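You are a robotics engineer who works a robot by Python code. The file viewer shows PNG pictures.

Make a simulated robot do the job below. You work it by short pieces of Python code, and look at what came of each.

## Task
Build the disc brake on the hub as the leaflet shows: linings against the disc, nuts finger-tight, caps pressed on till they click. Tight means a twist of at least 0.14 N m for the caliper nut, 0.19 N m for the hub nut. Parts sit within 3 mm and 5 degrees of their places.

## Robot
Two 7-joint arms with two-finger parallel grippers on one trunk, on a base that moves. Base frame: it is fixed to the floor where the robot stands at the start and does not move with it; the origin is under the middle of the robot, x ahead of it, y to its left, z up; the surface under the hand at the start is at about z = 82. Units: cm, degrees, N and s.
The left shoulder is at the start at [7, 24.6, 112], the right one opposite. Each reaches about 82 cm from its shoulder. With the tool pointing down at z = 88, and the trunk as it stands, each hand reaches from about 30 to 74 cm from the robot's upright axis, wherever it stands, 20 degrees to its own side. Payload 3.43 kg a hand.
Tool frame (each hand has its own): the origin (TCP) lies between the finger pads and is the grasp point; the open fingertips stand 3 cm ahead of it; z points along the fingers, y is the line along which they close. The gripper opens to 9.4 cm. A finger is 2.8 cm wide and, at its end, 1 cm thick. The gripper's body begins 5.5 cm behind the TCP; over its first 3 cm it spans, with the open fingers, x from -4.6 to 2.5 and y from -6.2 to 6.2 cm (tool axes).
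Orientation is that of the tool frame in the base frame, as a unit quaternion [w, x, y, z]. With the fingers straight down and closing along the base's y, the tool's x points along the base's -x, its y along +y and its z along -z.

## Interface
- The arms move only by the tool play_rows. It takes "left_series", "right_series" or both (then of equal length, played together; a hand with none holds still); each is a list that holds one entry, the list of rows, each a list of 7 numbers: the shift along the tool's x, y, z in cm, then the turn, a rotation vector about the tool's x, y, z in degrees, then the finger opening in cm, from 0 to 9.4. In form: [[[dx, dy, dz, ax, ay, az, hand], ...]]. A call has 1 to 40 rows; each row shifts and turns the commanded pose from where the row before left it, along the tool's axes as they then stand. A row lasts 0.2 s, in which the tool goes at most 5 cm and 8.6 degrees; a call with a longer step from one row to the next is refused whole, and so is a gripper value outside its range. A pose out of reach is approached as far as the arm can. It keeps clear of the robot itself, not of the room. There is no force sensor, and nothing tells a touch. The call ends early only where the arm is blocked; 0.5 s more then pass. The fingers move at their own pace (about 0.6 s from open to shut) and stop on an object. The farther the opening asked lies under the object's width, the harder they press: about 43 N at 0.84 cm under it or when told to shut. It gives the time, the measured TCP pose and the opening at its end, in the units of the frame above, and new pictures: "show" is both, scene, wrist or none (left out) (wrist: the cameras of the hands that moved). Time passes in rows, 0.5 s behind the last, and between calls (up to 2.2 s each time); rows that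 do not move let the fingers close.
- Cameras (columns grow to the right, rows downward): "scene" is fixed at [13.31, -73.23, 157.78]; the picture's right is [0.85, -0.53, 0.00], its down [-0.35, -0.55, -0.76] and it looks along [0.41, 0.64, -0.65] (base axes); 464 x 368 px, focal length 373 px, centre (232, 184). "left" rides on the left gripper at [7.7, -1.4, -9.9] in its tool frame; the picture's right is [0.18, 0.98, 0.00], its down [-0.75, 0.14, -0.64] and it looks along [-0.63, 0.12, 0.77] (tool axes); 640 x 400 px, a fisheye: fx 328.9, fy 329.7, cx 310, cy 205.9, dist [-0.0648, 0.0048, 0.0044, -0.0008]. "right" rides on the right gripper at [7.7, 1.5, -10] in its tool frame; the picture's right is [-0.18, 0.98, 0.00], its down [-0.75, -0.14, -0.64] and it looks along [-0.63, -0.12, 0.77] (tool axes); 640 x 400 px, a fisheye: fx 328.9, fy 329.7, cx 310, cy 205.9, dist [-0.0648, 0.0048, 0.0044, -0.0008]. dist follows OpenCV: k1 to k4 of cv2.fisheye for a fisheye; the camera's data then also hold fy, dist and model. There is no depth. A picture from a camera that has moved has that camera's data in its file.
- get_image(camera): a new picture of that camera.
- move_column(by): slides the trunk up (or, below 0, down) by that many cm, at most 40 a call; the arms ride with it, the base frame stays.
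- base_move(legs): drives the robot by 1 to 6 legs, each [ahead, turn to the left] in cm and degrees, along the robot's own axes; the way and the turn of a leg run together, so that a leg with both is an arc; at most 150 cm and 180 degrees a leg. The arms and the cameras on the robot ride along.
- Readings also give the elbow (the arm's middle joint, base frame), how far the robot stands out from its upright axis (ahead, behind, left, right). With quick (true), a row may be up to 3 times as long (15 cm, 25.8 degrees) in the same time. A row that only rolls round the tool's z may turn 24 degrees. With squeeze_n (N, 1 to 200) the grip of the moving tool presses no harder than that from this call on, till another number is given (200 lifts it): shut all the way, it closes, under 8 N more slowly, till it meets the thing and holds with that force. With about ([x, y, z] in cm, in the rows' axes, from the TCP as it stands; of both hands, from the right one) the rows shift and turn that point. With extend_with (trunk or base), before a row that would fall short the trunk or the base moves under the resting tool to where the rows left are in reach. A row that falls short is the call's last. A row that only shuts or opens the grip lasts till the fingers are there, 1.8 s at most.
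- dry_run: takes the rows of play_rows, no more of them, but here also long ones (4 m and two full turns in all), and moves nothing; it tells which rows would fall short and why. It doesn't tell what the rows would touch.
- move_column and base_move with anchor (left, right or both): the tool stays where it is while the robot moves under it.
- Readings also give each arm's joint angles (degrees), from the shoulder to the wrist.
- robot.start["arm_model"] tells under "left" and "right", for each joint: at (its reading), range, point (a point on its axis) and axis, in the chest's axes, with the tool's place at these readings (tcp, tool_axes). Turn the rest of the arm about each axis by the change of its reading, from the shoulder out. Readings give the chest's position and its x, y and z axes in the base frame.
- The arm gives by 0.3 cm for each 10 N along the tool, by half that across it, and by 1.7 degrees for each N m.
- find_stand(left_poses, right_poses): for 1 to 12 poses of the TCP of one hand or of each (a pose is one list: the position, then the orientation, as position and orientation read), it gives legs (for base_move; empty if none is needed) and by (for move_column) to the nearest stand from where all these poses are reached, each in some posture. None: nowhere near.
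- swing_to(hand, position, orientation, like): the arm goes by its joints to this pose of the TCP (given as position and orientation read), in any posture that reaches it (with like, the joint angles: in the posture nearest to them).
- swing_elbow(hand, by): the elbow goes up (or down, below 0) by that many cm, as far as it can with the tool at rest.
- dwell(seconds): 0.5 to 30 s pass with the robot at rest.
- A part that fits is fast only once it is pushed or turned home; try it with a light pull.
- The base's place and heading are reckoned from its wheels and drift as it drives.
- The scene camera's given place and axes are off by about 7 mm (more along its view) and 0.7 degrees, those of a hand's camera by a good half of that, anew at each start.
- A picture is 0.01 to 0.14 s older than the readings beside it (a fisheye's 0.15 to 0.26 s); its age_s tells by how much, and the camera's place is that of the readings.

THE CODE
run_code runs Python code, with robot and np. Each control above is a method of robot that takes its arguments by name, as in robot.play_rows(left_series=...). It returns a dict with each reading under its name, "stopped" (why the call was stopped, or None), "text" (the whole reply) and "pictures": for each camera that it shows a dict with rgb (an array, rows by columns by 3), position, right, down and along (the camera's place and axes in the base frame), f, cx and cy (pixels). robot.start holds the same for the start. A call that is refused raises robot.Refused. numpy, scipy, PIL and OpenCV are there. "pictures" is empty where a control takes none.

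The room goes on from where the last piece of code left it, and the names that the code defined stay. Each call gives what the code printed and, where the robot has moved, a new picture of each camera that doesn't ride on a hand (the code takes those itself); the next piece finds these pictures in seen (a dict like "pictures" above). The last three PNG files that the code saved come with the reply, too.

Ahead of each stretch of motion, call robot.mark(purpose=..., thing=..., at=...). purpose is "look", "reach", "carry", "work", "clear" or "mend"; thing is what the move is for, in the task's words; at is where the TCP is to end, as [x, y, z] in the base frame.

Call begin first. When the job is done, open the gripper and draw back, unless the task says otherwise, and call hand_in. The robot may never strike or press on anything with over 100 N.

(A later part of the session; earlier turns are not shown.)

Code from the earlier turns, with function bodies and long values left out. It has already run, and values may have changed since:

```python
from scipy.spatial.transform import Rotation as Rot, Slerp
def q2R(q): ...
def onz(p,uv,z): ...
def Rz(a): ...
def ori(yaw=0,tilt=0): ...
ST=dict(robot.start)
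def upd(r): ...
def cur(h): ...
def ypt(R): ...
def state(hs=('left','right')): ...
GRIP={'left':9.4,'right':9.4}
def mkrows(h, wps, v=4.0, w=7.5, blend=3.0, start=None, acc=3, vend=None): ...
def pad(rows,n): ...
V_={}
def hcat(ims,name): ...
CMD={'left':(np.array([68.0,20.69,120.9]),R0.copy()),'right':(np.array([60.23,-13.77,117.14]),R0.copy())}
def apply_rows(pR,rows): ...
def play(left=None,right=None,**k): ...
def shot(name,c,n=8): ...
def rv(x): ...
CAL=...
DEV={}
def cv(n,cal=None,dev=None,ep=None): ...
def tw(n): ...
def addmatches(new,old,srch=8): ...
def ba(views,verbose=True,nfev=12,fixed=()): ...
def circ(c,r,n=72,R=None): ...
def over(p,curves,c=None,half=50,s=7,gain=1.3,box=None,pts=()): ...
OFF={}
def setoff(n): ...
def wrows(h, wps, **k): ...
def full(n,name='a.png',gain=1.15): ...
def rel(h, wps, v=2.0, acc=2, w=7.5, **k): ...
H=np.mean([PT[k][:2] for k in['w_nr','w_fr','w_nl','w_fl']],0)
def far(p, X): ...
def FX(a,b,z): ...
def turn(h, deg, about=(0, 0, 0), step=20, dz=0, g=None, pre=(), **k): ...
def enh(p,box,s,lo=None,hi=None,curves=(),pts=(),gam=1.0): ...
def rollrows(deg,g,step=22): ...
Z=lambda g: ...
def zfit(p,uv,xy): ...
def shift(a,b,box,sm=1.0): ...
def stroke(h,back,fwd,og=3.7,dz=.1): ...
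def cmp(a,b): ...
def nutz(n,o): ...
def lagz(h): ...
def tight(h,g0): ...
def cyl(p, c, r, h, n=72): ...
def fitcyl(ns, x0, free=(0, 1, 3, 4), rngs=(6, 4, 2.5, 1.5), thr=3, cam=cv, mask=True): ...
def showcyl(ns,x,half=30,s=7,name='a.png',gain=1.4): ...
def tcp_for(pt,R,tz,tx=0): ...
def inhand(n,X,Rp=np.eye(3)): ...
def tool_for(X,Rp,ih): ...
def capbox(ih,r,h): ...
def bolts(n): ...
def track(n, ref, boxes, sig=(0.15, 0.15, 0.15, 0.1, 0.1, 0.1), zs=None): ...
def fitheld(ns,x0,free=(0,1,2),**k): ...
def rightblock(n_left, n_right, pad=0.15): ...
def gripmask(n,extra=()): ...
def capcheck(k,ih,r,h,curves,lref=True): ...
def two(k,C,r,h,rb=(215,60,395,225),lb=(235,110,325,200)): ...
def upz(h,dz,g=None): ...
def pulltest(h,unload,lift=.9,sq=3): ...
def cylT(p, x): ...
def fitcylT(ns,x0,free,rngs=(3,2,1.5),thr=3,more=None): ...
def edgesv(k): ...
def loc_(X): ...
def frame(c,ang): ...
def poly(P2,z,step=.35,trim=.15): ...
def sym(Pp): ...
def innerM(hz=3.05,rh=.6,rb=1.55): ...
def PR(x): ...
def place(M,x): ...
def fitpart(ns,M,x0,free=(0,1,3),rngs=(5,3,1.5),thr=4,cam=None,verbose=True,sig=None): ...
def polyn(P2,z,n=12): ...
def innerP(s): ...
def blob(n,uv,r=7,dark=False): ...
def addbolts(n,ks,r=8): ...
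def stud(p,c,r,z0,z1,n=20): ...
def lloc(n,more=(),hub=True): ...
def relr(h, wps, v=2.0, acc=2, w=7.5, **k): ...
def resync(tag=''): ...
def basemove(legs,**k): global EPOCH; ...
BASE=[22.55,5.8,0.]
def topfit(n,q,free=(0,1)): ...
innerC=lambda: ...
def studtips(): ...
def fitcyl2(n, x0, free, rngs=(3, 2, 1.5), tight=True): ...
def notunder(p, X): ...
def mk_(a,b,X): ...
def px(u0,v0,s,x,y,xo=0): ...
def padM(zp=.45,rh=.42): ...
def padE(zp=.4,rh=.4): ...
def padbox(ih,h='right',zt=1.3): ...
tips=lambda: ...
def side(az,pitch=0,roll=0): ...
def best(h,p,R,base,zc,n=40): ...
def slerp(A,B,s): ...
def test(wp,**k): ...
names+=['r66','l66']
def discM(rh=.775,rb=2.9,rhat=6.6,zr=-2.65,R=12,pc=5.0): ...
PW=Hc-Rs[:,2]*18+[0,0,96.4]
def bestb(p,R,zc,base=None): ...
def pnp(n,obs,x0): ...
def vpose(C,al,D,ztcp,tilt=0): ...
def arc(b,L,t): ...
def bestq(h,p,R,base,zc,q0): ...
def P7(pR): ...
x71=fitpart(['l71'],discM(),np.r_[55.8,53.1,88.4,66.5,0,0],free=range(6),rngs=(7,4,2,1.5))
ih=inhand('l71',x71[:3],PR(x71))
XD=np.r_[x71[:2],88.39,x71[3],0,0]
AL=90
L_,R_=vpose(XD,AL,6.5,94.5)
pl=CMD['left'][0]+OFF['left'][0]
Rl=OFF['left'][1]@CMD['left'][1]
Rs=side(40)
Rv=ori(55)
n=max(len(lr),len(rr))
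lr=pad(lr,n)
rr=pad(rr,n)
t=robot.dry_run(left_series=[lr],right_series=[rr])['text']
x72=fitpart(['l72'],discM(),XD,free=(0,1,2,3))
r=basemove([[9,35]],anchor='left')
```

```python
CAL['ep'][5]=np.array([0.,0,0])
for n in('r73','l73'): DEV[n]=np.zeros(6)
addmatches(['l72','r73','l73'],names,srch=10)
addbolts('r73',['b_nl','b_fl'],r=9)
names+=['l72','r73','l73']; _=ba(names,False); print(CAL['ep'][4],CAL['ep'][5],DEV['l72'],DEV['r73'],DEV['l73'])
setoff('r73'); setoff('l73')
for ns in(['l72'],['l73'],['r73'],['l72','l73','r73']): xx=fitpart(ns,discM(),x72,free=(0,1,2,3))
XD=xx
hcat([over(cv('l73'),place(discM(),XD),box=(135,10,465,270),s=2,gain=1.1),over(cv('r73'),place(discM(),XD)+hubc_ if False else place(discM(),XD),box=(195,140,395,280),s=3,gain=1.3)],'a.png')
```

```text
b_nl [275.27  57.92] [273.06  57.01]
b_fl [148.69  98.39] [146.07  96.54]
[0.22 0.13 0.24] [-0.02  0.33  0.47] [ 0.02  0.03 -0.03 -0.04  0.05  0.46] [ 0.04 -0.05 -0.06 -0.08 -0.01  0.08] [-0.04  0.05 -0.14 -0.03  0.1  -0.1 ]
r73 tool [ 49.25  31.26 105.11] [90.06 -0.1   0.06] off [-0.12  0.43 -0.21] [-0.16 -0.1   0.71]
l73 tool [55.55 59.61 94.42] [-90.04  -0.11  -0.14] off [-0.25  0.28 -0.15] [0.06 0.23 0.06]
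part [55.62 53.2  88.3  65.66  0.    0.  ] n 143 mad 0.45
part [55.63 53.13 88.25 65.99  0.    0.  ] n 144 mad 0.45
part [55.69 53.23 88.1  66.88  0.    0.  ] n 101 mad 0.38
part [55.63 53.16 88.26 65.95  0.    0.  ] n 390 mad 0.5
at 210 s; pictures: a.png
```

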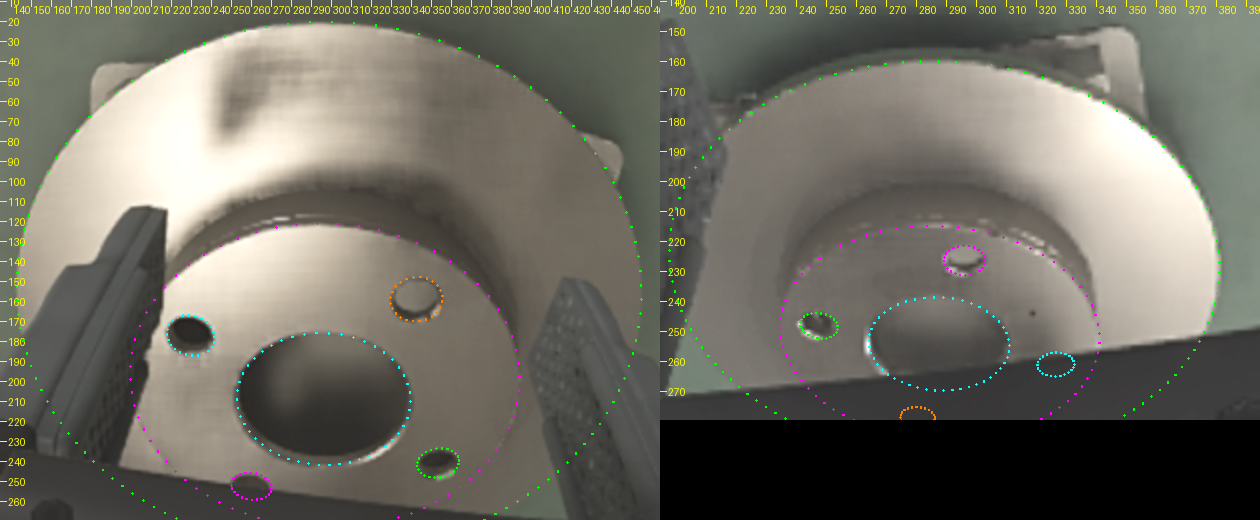

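```python
def poses2rows(P0,poses,g):
    rows=[]; p,R=P0
    for i,(q,S) in enumerate(poses):
        rows.append([*map(float,R.T@(q-p)),*map(float,np.degrees(Rot.from_matrix(R.T@S).as_rotvec())),float(g)]); p,R=q,S
    return rows
def tworows(c0,wps,starts=None,gs=None,acc=3,w=3.0):
    # wps: (world shift of the point c0, world rotvec about it, speed); both hands ride rigidly
    starts=starts or CMD; gs=gs or GRIP; c0=np.array(c0,float)
    vr=mkrows('left',[(c0+np.array(d,float),rv(r),0,s) for d,r,s in wps],start=(c0,np.eye(3)),acc=acc,w=w)
    V=[apply_rows((c0,np.eye(3)),vr[:i+1]) for i in range(len(vr))]
    return {h:poses2rows(starts[h],[(c+A@(starts[h][0]-c0),A@starts[h][1]) for c,A in V],gs[h]) for h in('left','right')}
L_,R_=vpose(XD,AL,6.5,88.95); L2,R2=vpose(XD,AL,5.6,88.95)
lr=wrows('left',[(L_[0]+[0,0,3.5],L_[1],9.4),(L_[0],L_[1],9.4)],v=12,acc=1); rr=wrows('right',[(R_[0]+[0,-2,7],R_[1],9.4),(R_[0],R_[1],9.4)],v=12,acc=1)
n=max(len(lr),len(rr)); lr=pad(lr,n); rr=pad(rr,n)
lr+=[[-.9,0,0,0,0,0,9.4]]; rr+=[[-.9,0,0,0,0,0,9.4]]
st={'left':apply_rows(CMD['left'],lr),'right':apply_rows(CMD['right'],rr)}
dC=np.array([H[0]-XD[0],H[1]-XD[1],0]); da=46.5-XD[3]
T=tworows(XD[:3],[([0,0,13.5],[0,0,0],4),(dC+[0,0,13.5],[0,0,da],4),(dC+[0,0,5.2],[0,0,da],3)],starts=st,gs={'left':9,'right':9},acc=1,w=8)
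print(len(lr),len(T['left']))
print(robot.dry_run(left_series=[lr+T['left']],right_series=[rr+T['right']])['text'])
over(cv('l73'),place([circ([0,0,0],6.6,120),circ([0,0,-2.65],6.6,120),circ([0,0,-2.65],7.0,120)],XD),box=(215,85,405,200),s=6,gain=1.3).save('a.png')
over(cv('r73'),place([circ([0,0,0],6.6,90),circ([0,0,-2.65],6.6,90)],XD),box=(225,190,350,265),s=9,gain=1.5).save('b.png')
```

```text
5 16
every row is in reach
at 210 s; pictures: scene, a.png, b.png
```

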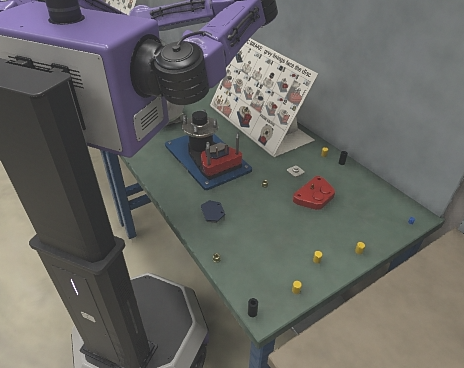

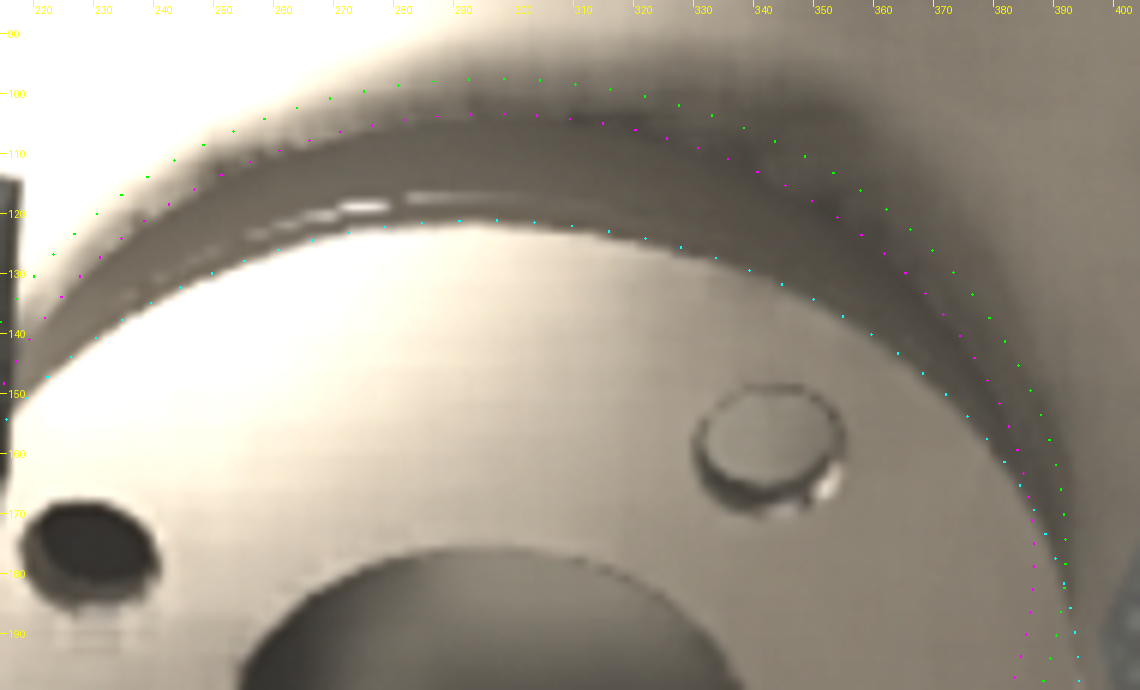

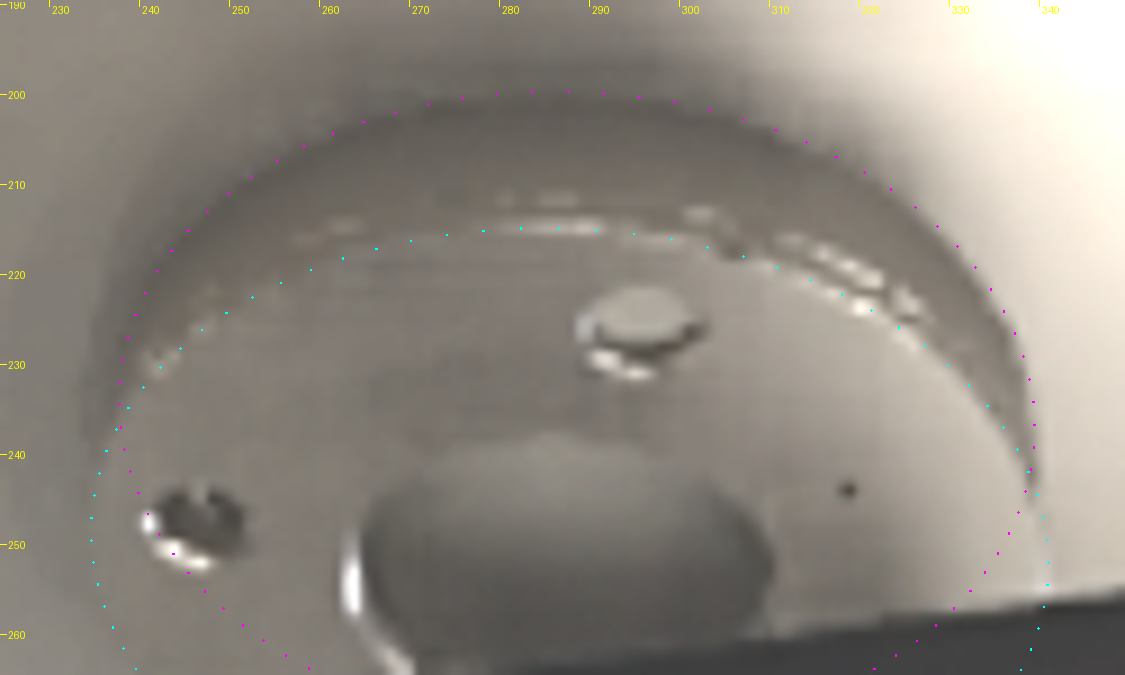

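```python
L_,R_=vpose(XD,AL,6.6,88.9)
rr=wrows('right',[(R_[0]+[-.5,-2.5,8],R_[1],9.4,3.5),(R_[0]+[0,0,3.5],R_[1],9.4,2.5),(R_[0],R_[1],9.4,1.0)],acc=2)
lr=wrows('left',[(L_[0]+[0,0,3.5],L_[1],9.4,1),(L_[0],L_[1],9.4,1.0)],acc=2)
lr=[[0,0,0,0,0,0,9.4]]*(len(rr)-len(lr))+lr
t=robot.dry_run(left_series=[lr],right_series=[rr])['text']; print(t)
if 'every row is in reach' in t:
    play(left=lr,right=rr); shot('l74','left'); shot('r74','right'); full('l74','a.png'); full('r74','b.png')
    DEV['l74']=DEV['l73'].copy(); DEV['r74']=DEV['r73'].copy()
    for n in('l74','r74'):
        x=fitpart([n],discM(),XD,free=(0,1,2,3)); print(n,inhand(n,x[:3])[0],x[3]-ypt(tw(n)[1])[0],tw(n)[0])
```

```text
every row is in reach
left cmd [55.88 59.48 89.05] meas-cmd [ 0.21  0.07 -0.08] rot [ 0.22  0.23 -0.43] gap 9.23 q [101.  26.  39.  76. -49. -58. -74.] chest z 125.84
right cmd [55.75 46.13 89.11] meas-cmd [ 0.22  0.25 -0.14] rot [-0.16 -0.1   0.22] gap 9.41 q [ 79. -13.  69.  53. -64. -82.  36.] chest z 125.84
part [55.62 53.19 88.13 65.76  0.    0.  ] n 69 mad 0.36
l74 [-6.63 -0.    0.7 ] 155.82690434550625 [55.63 59.82 88.84]
part [55.56 53.16 88.27 65.93  0.    0.  ] n 75 mad 0.38
r74 [-6.52 -0.05  0.62] -24.141603213830948 [55.51 46.65 88.91]
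at 213 s; pictures: scene, a.png, b.png
```

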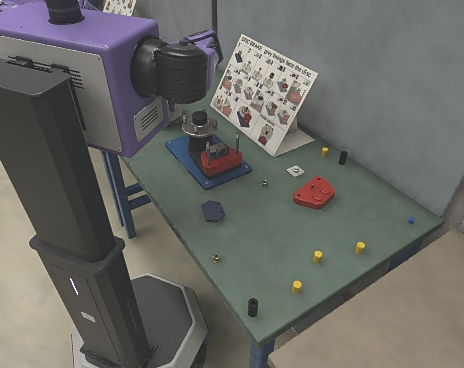

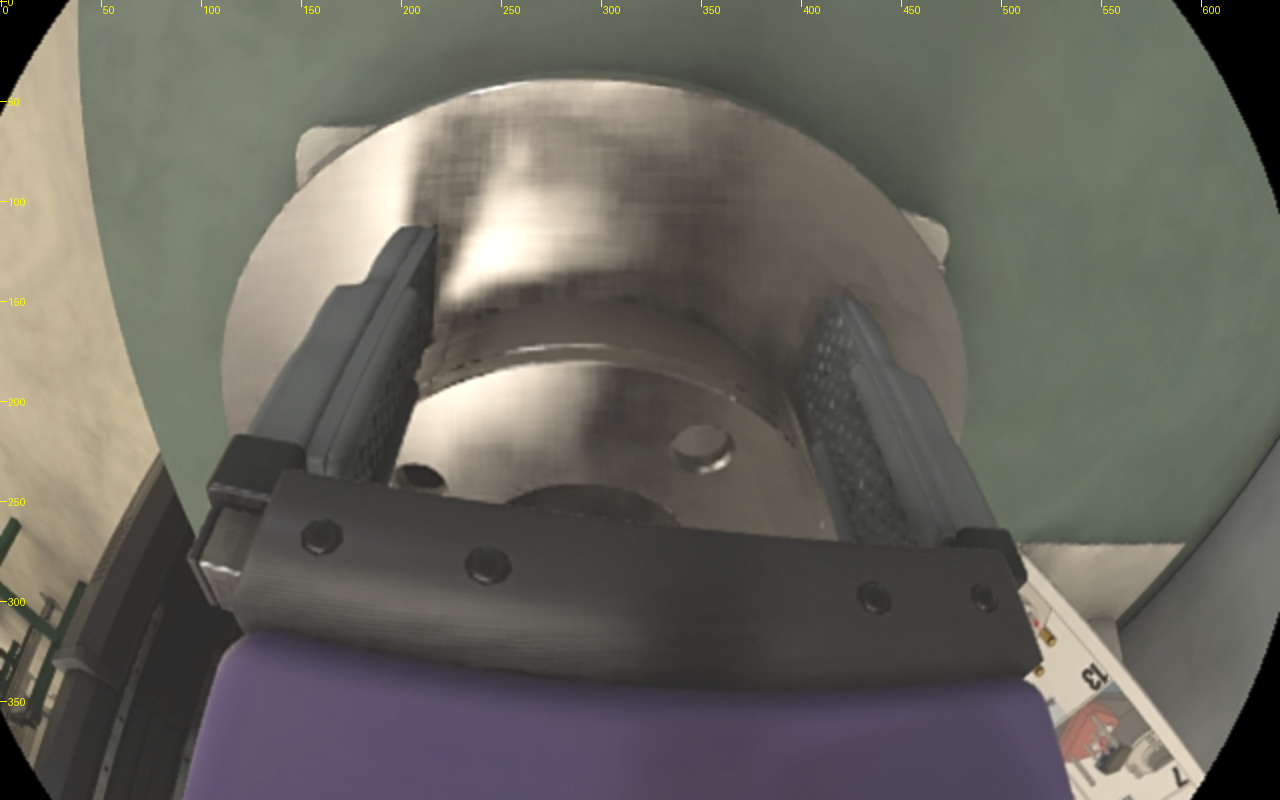

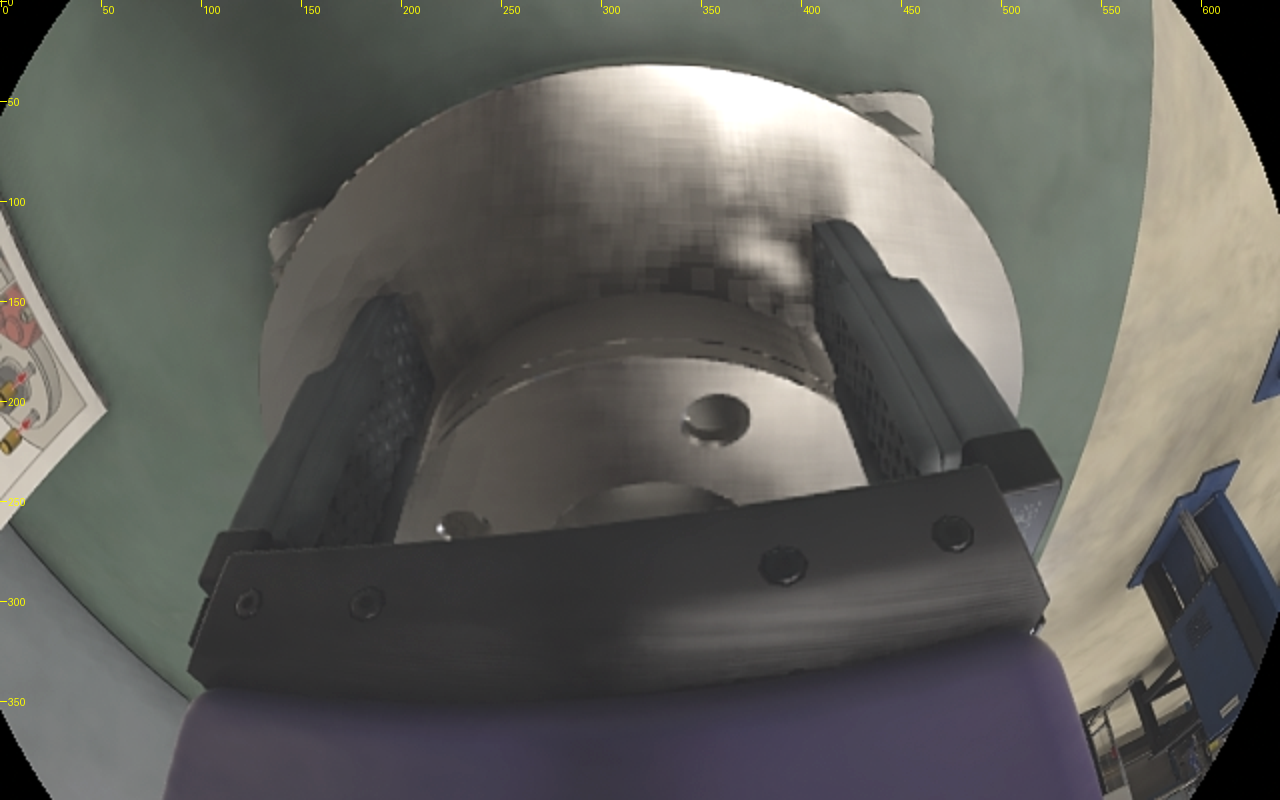

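```python
def both(l,r,**k): return play(left=l,right=r,**k)
def dview(k,x0=None,free=(0,1,2,3),cmp=True):
    out={}
    for h in('left','right'):
        n=h[0]+str(k); shot(n,h); DEV[n]=DEV[h[0]+'73'].copy()
        t,R=tw(n); ih=IHD[h]; X=t+R@ih[0]; Rp=R@ih[1]
        yaw=np.degrees(np.arctan2(Rp[1,0],Rp[0,0])); rr_=np.degrees(Rot.from_matrix(Rp@Rz(-yaw)).as_rotvec())
        x=fitpart([n],discM(),np.r_[X,yaw,rr_[:2]],free=range(6),rngs=(8,4,2,1.5),verbose=False,sig=(9,9,9,9,2,2))
        IHD[h]=inhand(n,x[:3],PR(x)); out[h]=x
        print(n,'disc',x,'| in hand',IHD[h][0],IHD[h][1][:,2].round(3),'| tool',t,ypt(R))
    return out
IHD={}
for n in('l74','r74'):
    x=fitpart([n],discM(),XD,free=(0,1,2,3),verbose=False); IHD[V_[n]['cam']]=inhand(n,x[:3],PR(x))
both([[-.3,0,0,0,0,0,9.4]]*3,[[-.27,0,0,0,0,0,9.4]]*3)
o=dview(75)
both([[0,0,0,0,0,0,0]],[[0,0,0,0,0,0,0]],squeeze_n=20)
o=dview(76)
```

```text
left cmd [55.88 58.58 89.05] meas-cmd [0.17 0.37 0.01] rot [ 0.63  0.31 -0.18] gap 9.26 q [101.  26.  38.  77. -49. -57. -73.] chest z 125.91
right cmd [55.76 46.94 89.11] meas-cmd [ 0.24 -0.07 -0.2 ] rot [-0.41 -0.02  0.06] gap 9.41 q [ 78. -14.  70.  49. -63. -83.  34.] chest z 125.91
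l75 disc [55.51 53.21 88.3  66.    0.3   0.05] | in hand [-6.13  0.01  0.56] [ 0. -0. -1.] | tool [55.48 59.34 88.91] [-89.86  -0.51  -0.2 ]
r75 disc [55.58 53.14 88.2  66.16 -0.72 -0.19] | in hand [-6.07  0.01  0.59] [-0.01  0.01 -1.  ] | tool [55.59 47.07 88.83] [89.91 -0.37  0.12]
left cmd [55.88 58.58 89.05] meas-cmd [ 0.17  0.52 -0.05] rot [0.63 0.15 0.06] gap 8.9 q [102.  26.  38.  77. -50. -57. -72.] chest z 125.91
right cmd [55.76 46.94 89.11] meas-cmd [ 0.25 -0.11 -0.22] rot [-0.33 -0.1   0.06] gap 9.28 q [ 79. -14.  69.  50. -63. -82.  34.] chest z 125.91
l76 disc [55.63 53.18 88.23 65.92  0.21 -0.06] | in hand [-6.28 -0.    0.57] [ 0.01 -0.   -1.  ] | tool [55.58 59.45 88.87] [-89.55  -0.56  -0.  ]
r76 disc [55.61 53.21 88.14 66.03 -1.52 -0.42] | in hand [-6.13  0.01  0.69] [-0.02  0.01 -1.  ] | tool [55.61 47.09 88.85] [89.93 -0.25  0.01]
at 215 s; pictures: scene
```

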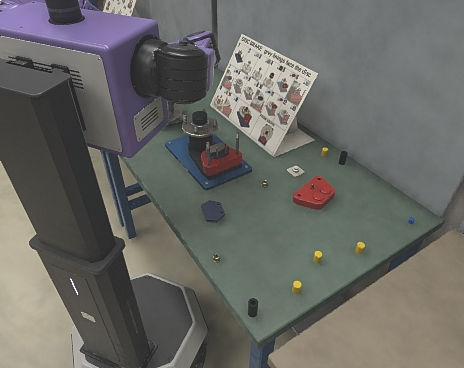

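```python
both([[-.1,0,0,0,0,0,0]]+[[0,0,0,0,0,0,0]]*2,[[-.1,0,0,0,0,0,0]]+[[0,0,0,0,0,0,0]]*2,squeeze_n=200)
o=dview(77)
```

```text
left cmd [55.88 58.48 89.05] meas-cmd [0.06 2.19 0.14] rot [ 1.6  -0.17  0.23] gap 0.01 q [102.  27.  38.  76. -50. -57. -73.] chest z 125.97
right cmd [55.76 47.04 89.11] meas-cmd [ 0.44 -0.92 -0.07] rot [-1.46 -0.1   2.33] gap 8.25 q [ 79. -13.  69.  52. -63. -83.  33.] chest z 125.97
STOPPED: stopped in row 3 (left hand): the arm was blocked; the commanded pose is now the measured one | clock: 216.9
left_position: [55.94, 60.67, 89.19]
left_orientation: [-0.007, 0.706, 0.708, 0.012]
left_finger_gap: 0.01
left_joint angles: [101.6, 26.6, 38.0, 76.3, -49.8, -57.1, -73.3]
left_elbow: [29.76, 57.65, 128.98]
right_position: [56.2, 46.12, 89.04]
right_orientation: [0.008, 0.717, -0.697, 0.008]
right_finger_gap: 8.25
right_joint angles: [79.3, -13.0, 68.9, 51.7, -62.6, -83.2, 33.3]
righ
l77 disc [55.29 54.71 87.84 69.6   1.13 -1.35] | in hand [-6.71 -0.13  1.06] [ 0.02 -0.02 -1.  ] | tool [55.32 61.38 89.15] [-89.24  -2.11   0.26]
r77 disc [55.34 52.29 88.39 68.71  0.11 -2.22] | in hand [-6.13  0.18  0.33] [ 0.03  0.04 -1.  ] | tool [55.7  46.18 88.89] [91.73 -1.55 -0.05]
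at 218 s; pictures: scene
```

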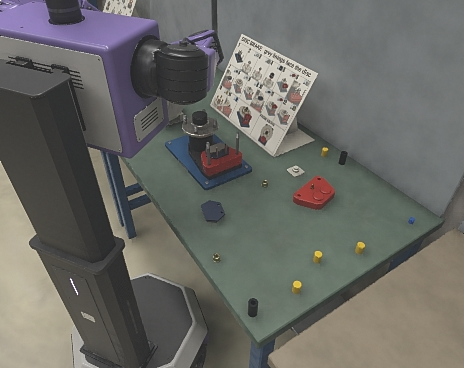

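```python
print(r if False else '')
full('l77','a.png'); full('r77','b.png'); state()
print(ST['text'] if 'text' in ST else ST.keys())
```

```text
left [55.94 60.67 89.19] yaw,tilt,roll [-89.83  -1.54   0.41] gap 0.01 q [101.6, 26.6, 38.0, 76.3, -49.8, -57.1, -73.3] elb [29.76, 57.65, 128.98]
right [56.2  46.12 89.04] yaw,tilt,roll [91.62 -1.3   0.02] gap 8.25 q [79.3, -13.0, 68.9, 51.7, -62.6, -83.2, 33.3] elb [59.47, 15.22, 119.69]
base [22.39, 8.57, 34.7] chest [22.52, 8.54, 125.97] t 216.9 stopped stopped in row 3 (left hand): the arm was blocked; the commanded pose is now the measured one
clock: 216.9
left_position: [55.94, 60.67, 89.19]
left_orientation: [-0.007, 0.706, 0.708, 0.012]
left_finger_gap: 0.01
left_joint angles: [101.6, 26.6, 38.0, 76.3, -49.8, -57.1, -73.3]
left_elbow: [29.76, 57.65, 128.98]
right_position: [56.2, 46.12, 89.04]
right_orientation: [0.008, 0.717, -0.697, 0.008]
right_finger_gap: 8.25
right_joint angles: [79.3, -13.0, 68.9, 51.7, -62.6, -83.2, 33.3]
right_elbow: [59.47, 15.22, 119.69]
left joints allow a turn about the tool's z of: [110.0, -300.0]
right joints allow a turn about the tool's z of: [150.0, -210.0]
trunk travel left (down, up): [-84.0, 0.0]
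robot x, y, heading: [22.39, 8.57, 34.7]
stands out: [62.7, 27.2, 43.9, 31.1]
chest position: [22.52, 8.54, 125.97]
chest axes: [[0.8216, 0.5701, 0.0], [-0.5701, 0.8216, -0.0007], [-0.0004, 0.0006, 1.0]]
stopped in row 3 (left hand): the arm was blocked; the commanded pose is now the measured one
at 218 s; pictures: a.png, b.png
```

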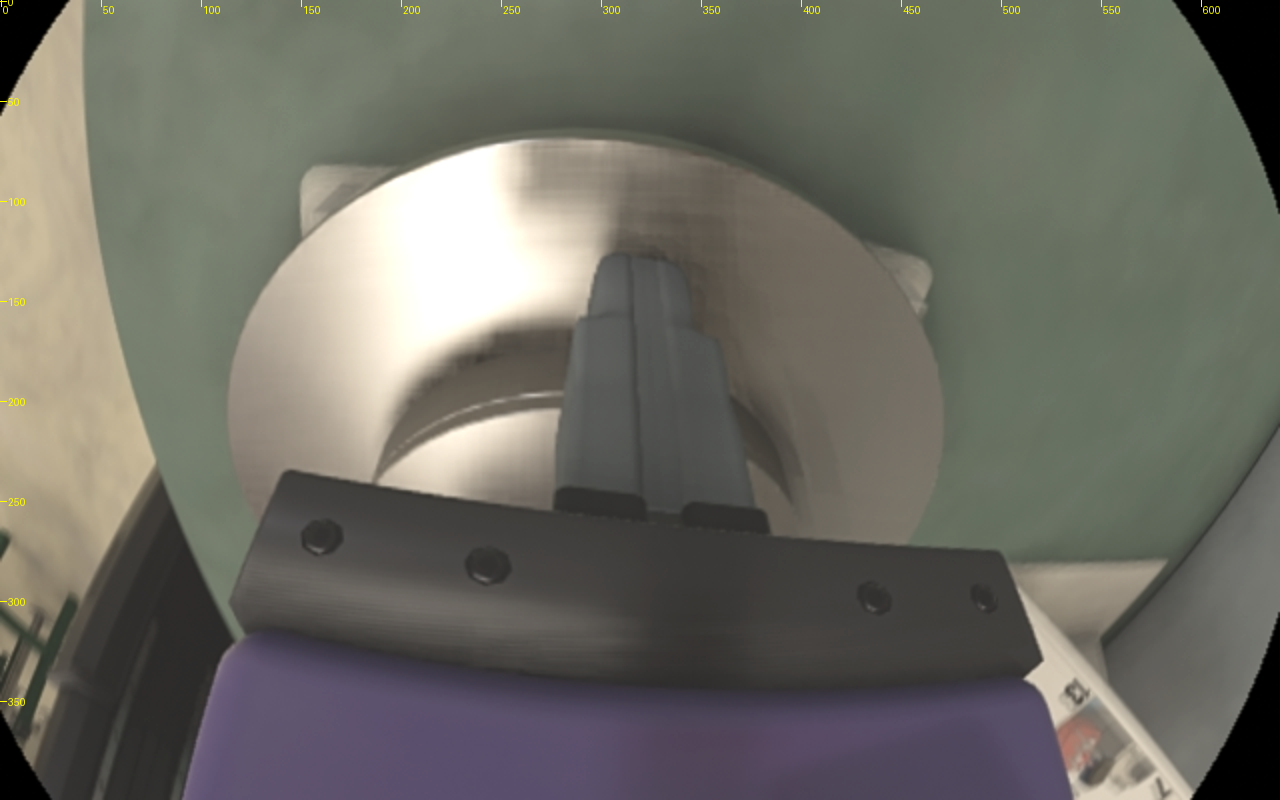

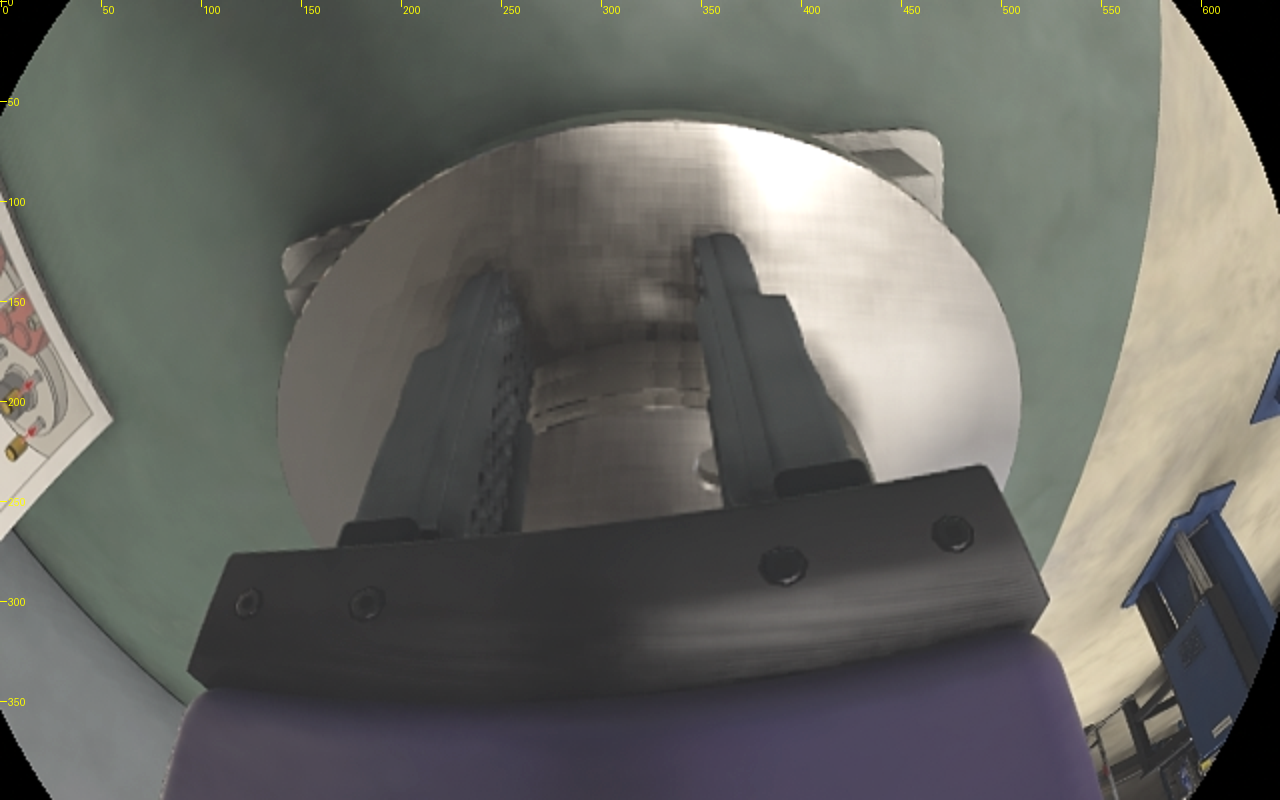

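```python
robot.mark(purpose='mend',thing='brake disc',at=[55.6,59.2,88.9])
r=upd(robot.play_rows(left_series=[[[0,0,0,0,0,0,9.4]]],right_series=[[[0,0,0,0,0,0,9.4]]])); print(r['stopped']); state()
for h in('left','right'): GRIP[h]=9.4; print(h,cur(h)[0]-CMD[h][0],np.degrees(Rot.from_matrix(cur(h)[1]@CMD[h][1].T).as_rotvec()))
for h in('left','right'):
    n=h[0]+'78'; shot(n,h); DEV[n]=DEV[h[0]+'73'].copy()
x0=np.r_[55.6,53.3,88.25,66,0,0]
hcat([over(cv(n),place(discM(),x0),box=(100,40,520,280),s=2,gain=1.1) for n in('l78','r78')],'a.png')
```

```text
None
left [56.12 61.15 89.18] yaw,tilt,roll [-88.37  -2.26   0.52] gap 9.38 q [101.8, 26.2, 37.3, 75.7, -49.8, -56.7, -72.3] elb [29.73, 57.43, 129.23]
right [56.21 46.43 88.9 ] yaw,tilt,roll [89.75 -1.21 -0.25] gap 9.36 q [79.4, -13.9, 68.4, 50.6, -62.2, -83.0, 34.6] elb [58.59, 15.37, 119.78]
base [22.4, 8.58, 34.6] chest [22.56, 8.56, 125.96] t 218.8 stopped None
left [0.24 2.67 0.13] [ 2.32 -0.26  1.69]
right [ 0.45 -0.61 -0.21] [-1.38 -0.34  0.47]
at 219 s; pictures: scene, a.png
```

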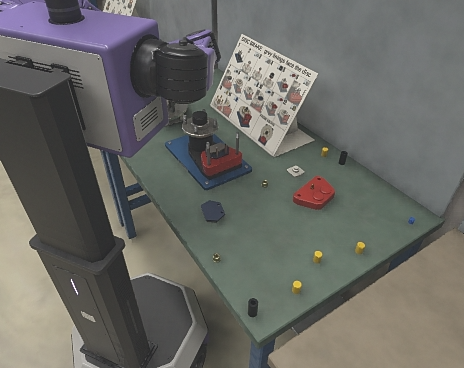

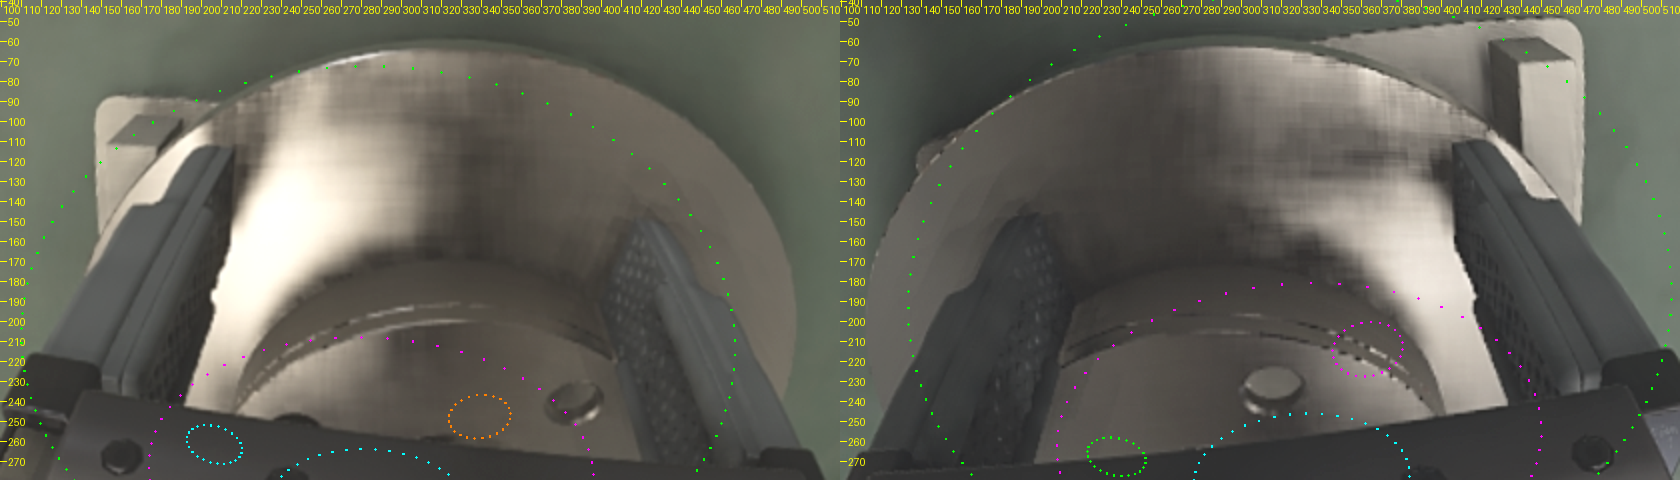

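```python
for n,uv in(('l78',(100+573/2,40+402/2)),('r78',(100+(1272-840)/2,40+391/2))): print(onz(cv(n),np.array(uv),88.25))
a=onz(cv('l78'),np.array((100+573/2,40+402/2)),88.25); b=onz(cv('r78'),np.array((100+(1272-840)/2,40+391/2)),88.25)
x0=np.r_[(a+b)/2,np.degrees(np.arctan2(*(a-b)[[1,0]])),0,0]; print(x0,np.linalg.norm(a-b))
for ns in(['l78'],['r78']): fitpart(ns,discM(),x0,free=(0,1,2,3),rngs=(8,4,2,1.5))
XD=fitpart(['l78','r78'],discM(),x0,free=range(6),rngs=(8,4,2,1.5))
hcat([over(cv(n),place(discM(),XD),box=(100,40,520,280),s=2,gain=1.1) for n in('l78','r78')],'a.png')
for n in('l78','r78'): print(tw(n)[0],ypt(tw(n)[1]))
```

```text
[59.85 58.78 88.25]
[55.8  49.6  88.25]
[57.82 54.19 88.25 66.22  0.    0.  ] 10.035002489564278
part [57.8  54.17 88.22 65.21  0.    0.  ] n 63 mad 0.31
part [57.94 54.12 88.29 64.37  0.    0.  ] n 52 mad 0.38
part [57.84 54.16 88.25 65.68 -0.67 -0.44] n 101 mad 0.36
[55.57 61.47 89.06] [-88.05  -2.25   0.42]
[55.8  46.67 88.79] [90.24 -1.34 -0.28]
at 219 s; pictures: a.png
```

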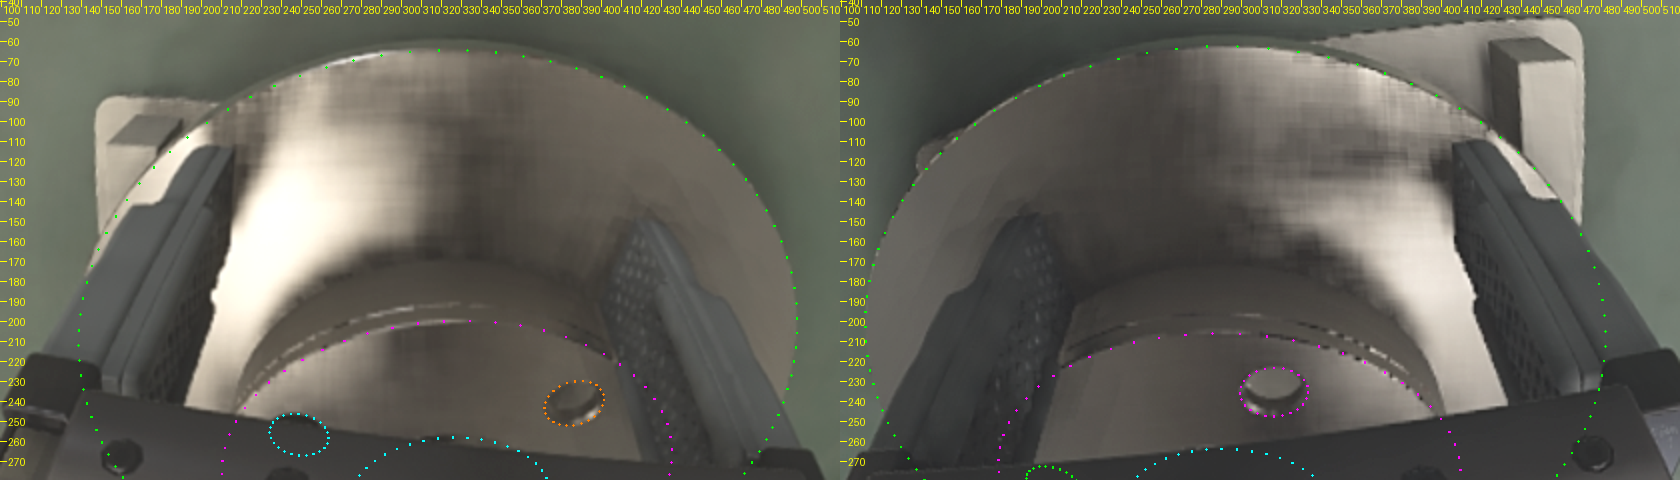

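```python
CMD['left']=(np.array([55.94,60.67,89.19])-[.2,.07,-.08],rv([-.22,-.23,.43])@q2R([-0.007,0.706,0.708,0.012]))
CMD['right']=(np.array([56.2,46.12,89.04])-[.22,.25,-.14],rv([.16,.1,-.22])@q2R([0.008,0.717,-0.697,0.008]))
setoff('l74'); setoff('r74')
XD[4:]=0; XD[3]=65.5
L_,R_=vpose(XD,AL,6.75,88.85,tilt=1.5); print(L_[1][:,2],R_[1][:,2])
lr=wrows('left',[(L_[0]+[-.5,.5,0],L_[1],9.4,.8),(L_[0],L_[1],9.4,.6)],acc=2); rr=wrows('right',[(R_[0]+[-.5,-.5,0],R_[1],9.4,.8),(R_[0],R_[1],9.4,.6)],acc=2)
n=max(len(lr),len(rr)); lr=pad(lr,n); rr=pad(rr,n)
t=robot.dry_run(left_series=[lr],right_series=[rr])['text']; print(t)
if 'every row is in reach' in t:
    play(left=lr,right=rr)
    for h in('left','right'):
        n=h[0]+'79'; shot(n,h); DEV[n]=DEV[h[0]+'73'].copy()
        x=fitpart([n],discM(),XD,free=(0,1,2,3),rngs=(8,4,2,1.5)); IHD[h]=inhand(n,x[:3],PR(x)); print(n,IHD[h][0],tw(n)[0],ypt(tw(n)[1]))
    hcat([over(cv(n),place(discM(),XD),box=(100,30,520,280),s=2,gain=1.1) for n in('l79','r79')],'a.png')
```

```text
l74 tool [55.63 59.82 88.84] [-90.06  -0.1   -0.2 ] off [-0.26  0.34 -0.21] [ 0.16  0.43 -0.  ]
r74 tool [55.51 46.65 88.91] [90.07 -0.1   0.08] off [-0.24  0.52 -0.2 ] [-0.26 -0.02  0.78]
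[ 0.   -0.03 -1.  ] [ 0.    0.03 -1.  ]
every row is in reach
left cmd [58.09 60.57 89.06] meas-cmd [ 0.32 -0.07 -0.12] rot [ 0.44  0.35 -0.41] gap 9.38 q [ 97.  24.  42.  67. -43. -62. -79.] chest z 126.03
right cmd [58.07 46.89 89.05] meas-cmd [ 0.06  0.66 -0.14] rot [ 0.1  -0.08 -0.84] gap 9.41 q [ 79. -14.  69.  46. -63. -80.  31.] chest z 126.03
part [58.   53.98 88.25 65.27  0.    0.  ] n 66 mad 0.41
l79 [-6.82  0.05  0.68] [57.95 60.81 88.79] [-90.03   1.14  -0.05]
part [57.92 54.15 88.34 64.88  0.    0.  ] n 63 mad 0.37
r79 [-6.36 -0.    0.64] [57.8  47.78 88.79] [88.98  1.7  -0.06]
at 220 s; pictures: scene, a.png
```

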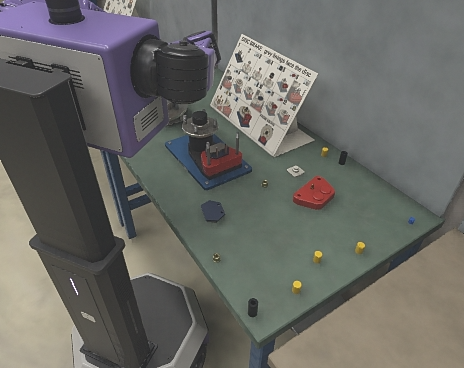

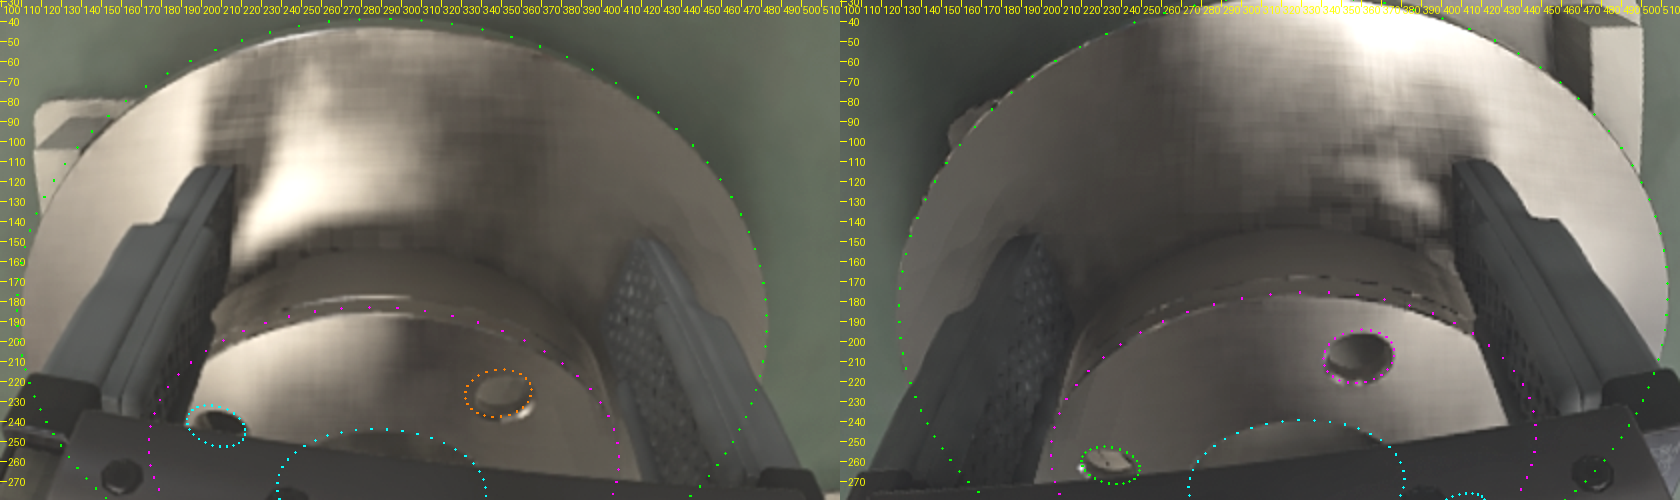

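```python
def squeeze_state(tag=''):
    u=(CMD['left'][0]-CMD['right'][0]); u[2]=0; u/=np.linalg.norm(u)
    dl,dr=[cur(h)[0]-CMD[h][0] for h in('left','right')]
    print(tag,'cmd sep',((CMD['left'][0]-CMD['right'][0])@u).round(2),'meas sep',((cur('left')[0]-cur('right')[0])@u).round(2),'dl',dl,'dr',dr,'give',((dl-dr)@u).round(2))
squeeze_state('free')
def inrows(h,ds): 
    u=(CMD['left'][0]-CMD['right'][0]); u[2]=0; u/=np.linalg.norm(u); u=-u if h=='left' else u
    return [[*map(float,CMD[h][1].T@(u*d)),0,0,0,9.4] for d in ds]
r=both(inrows('left',[.35,.32,.3,.3,.2,.1]),inrows('right',[.1,.11,.23,.23,.16,.08])); squeeze_state('clamped')
o=dview(80)
```

```text
free cmd sep 13.68 meas sep 12.95 dl [ 0.32 -0.07 -0.12] dr [ 0.06  0.66 -0.14] give -0.73
left cmd [58.09 59.   89.06] meas-cmd [ 0.2   0.84 -0.1 ] rot [ 1.57  0.19 -0.16] gap 9.38 q [ 98.  23.  40.  69. -45. -60. -76.] chest z 126.03
right cmd [58.07 47.8  89.05] meas-cmd [ 0.11 -0.06 -0.26] rot [-1.03  0.09 -0.52] gap 9.41 q [ 78. -16.  69.  42. -62. -82.  29.] chest z 126.03
clamped cmd sep 11.2 meas sep 12.1 dl [ 0.2   0.84 -0.1 ] dr [ 0.11 -0.06 -0.26] give 0.9
l80 disc [57.89 53.5  87.8  66.21  8.25  1.01] | in hand [-6.65  0.06  1.02] [-0.14  0.02 -0.99] | tool [57.81 60.15 88.8 ] [-89.86   0.11   0.08]
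r80 disc [57.82 54.12 88.05 64.83 -1.74 -0.25] | in hand [-6.12 -0.02  0.76] [-0.04  0.01 -1.  ] | tool [57.73 47.99 88.74] [89.32  0.61  0.06]
at 222 s; pictures: scene
```

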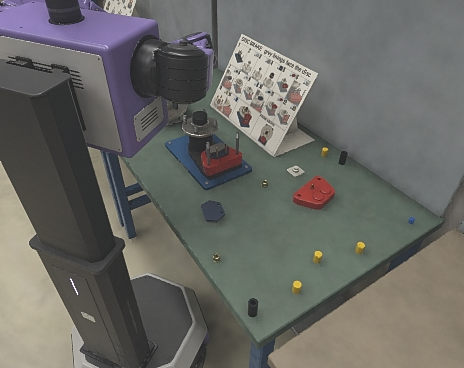

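```python
def dfit(k,x0,free=(0,1,2,3),rngs=(6,3,1.5),show=True):
    ns=['l%s'%k,'r%s'%k]; xs=[]
    for n in ns:
        x=fitpart([n],discM(),x0,free=free,rngs=rngs,verbose=False,sig=(9,9,9,9,1,1)); xs.append(x); ih=inhand(n,x[:3],PR(x)); print(n,'disc',x,'in hand',ih[0],'tool',tw(n)[0],ypt(tw(n)[1]))
    if show: hcat([over(cv(n),place(discM(),x),box=(100,0,520,280),s=2,gain=1.1) for n,x in zip(ns,xs)],'a.png')
    return xs
def dshot(k):
    for h in('left','right'): n=h[0]+str(k); shot(n,h); DEV[n]=DEV[h[0]+'73'].copy()
XD=np.r_[57.85,54.08,88.25,65.2,0,0]
xs=dfit(80,XD)
robot.mark(purpose='carry',thing='brake disc',at=[62.1,27.2,94.2])
T=tworows(XD[:3],[([0,0,1.2],[0,0,0],.4)],acc=2); both(T['left'],T['right']); squeeze_state('lifted')
dshot(81); xs=dfit(81,XD+[0,0,.8,0,0,0])
for h in 'lr': print(shift(V_[h+'80']['rgb'],V_[h+'81']['rgb'],(320,195,385,240)))
```

```text
l80 disc [57.84 54.11 88.19 65.47  0.    0.  ] in hand [-6.04  0.02  0.62] tool [57.81 60.15 88.8 ] [-89.86   0.11   0.08]
r80 disc [57.83 54.04 88.3  64.98  0.    0.  ] in hand [-6.05 -0.03  0.5 ] tool [57.73 47.99 88.74] [89.32  0.61  0.06]
left cmd [58.09 59.   90.26] meas-cmd [ 0.34  1.13 -0.82] rot [1.9  0.68 0.  ] gap 9.39 q [100.  23.  40.  71. -45. -60. -75.] chest z 125.96
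right cmd [58.07 47.8  90.25] meas-cmd [ 0.2   0.21 -1.06] rot [-1.36  0.09 -0.35] gap 9.42 q [ 79. -16.  69.  44. -61. -82.  30.] chest z 125.96
lifted cmd sep 11.2 meas sep 12.12 dl [ 0.34  1.13 -0.82] dr [ 0.2   0.21 -1.06] give 0.92
l81 disc [57.9  54.42 88.68 64.79  0.    0.  ] in hand [-6.02 -0.01  0.58] tool [57.87 60.44 89.28] [-89.62  -0.17  -0.33]
r81 disc [57.95 54.29 88.65 65.39  0.    0.  ] in hand [-6.03 -0.02  0.51] tool [57.88 48.25 89.12] [89.53  0.31  0.06]
[-0.41 -0.3 ]
[-0.03 -0.32]
at 224 s; pictures: scene, a.png
```

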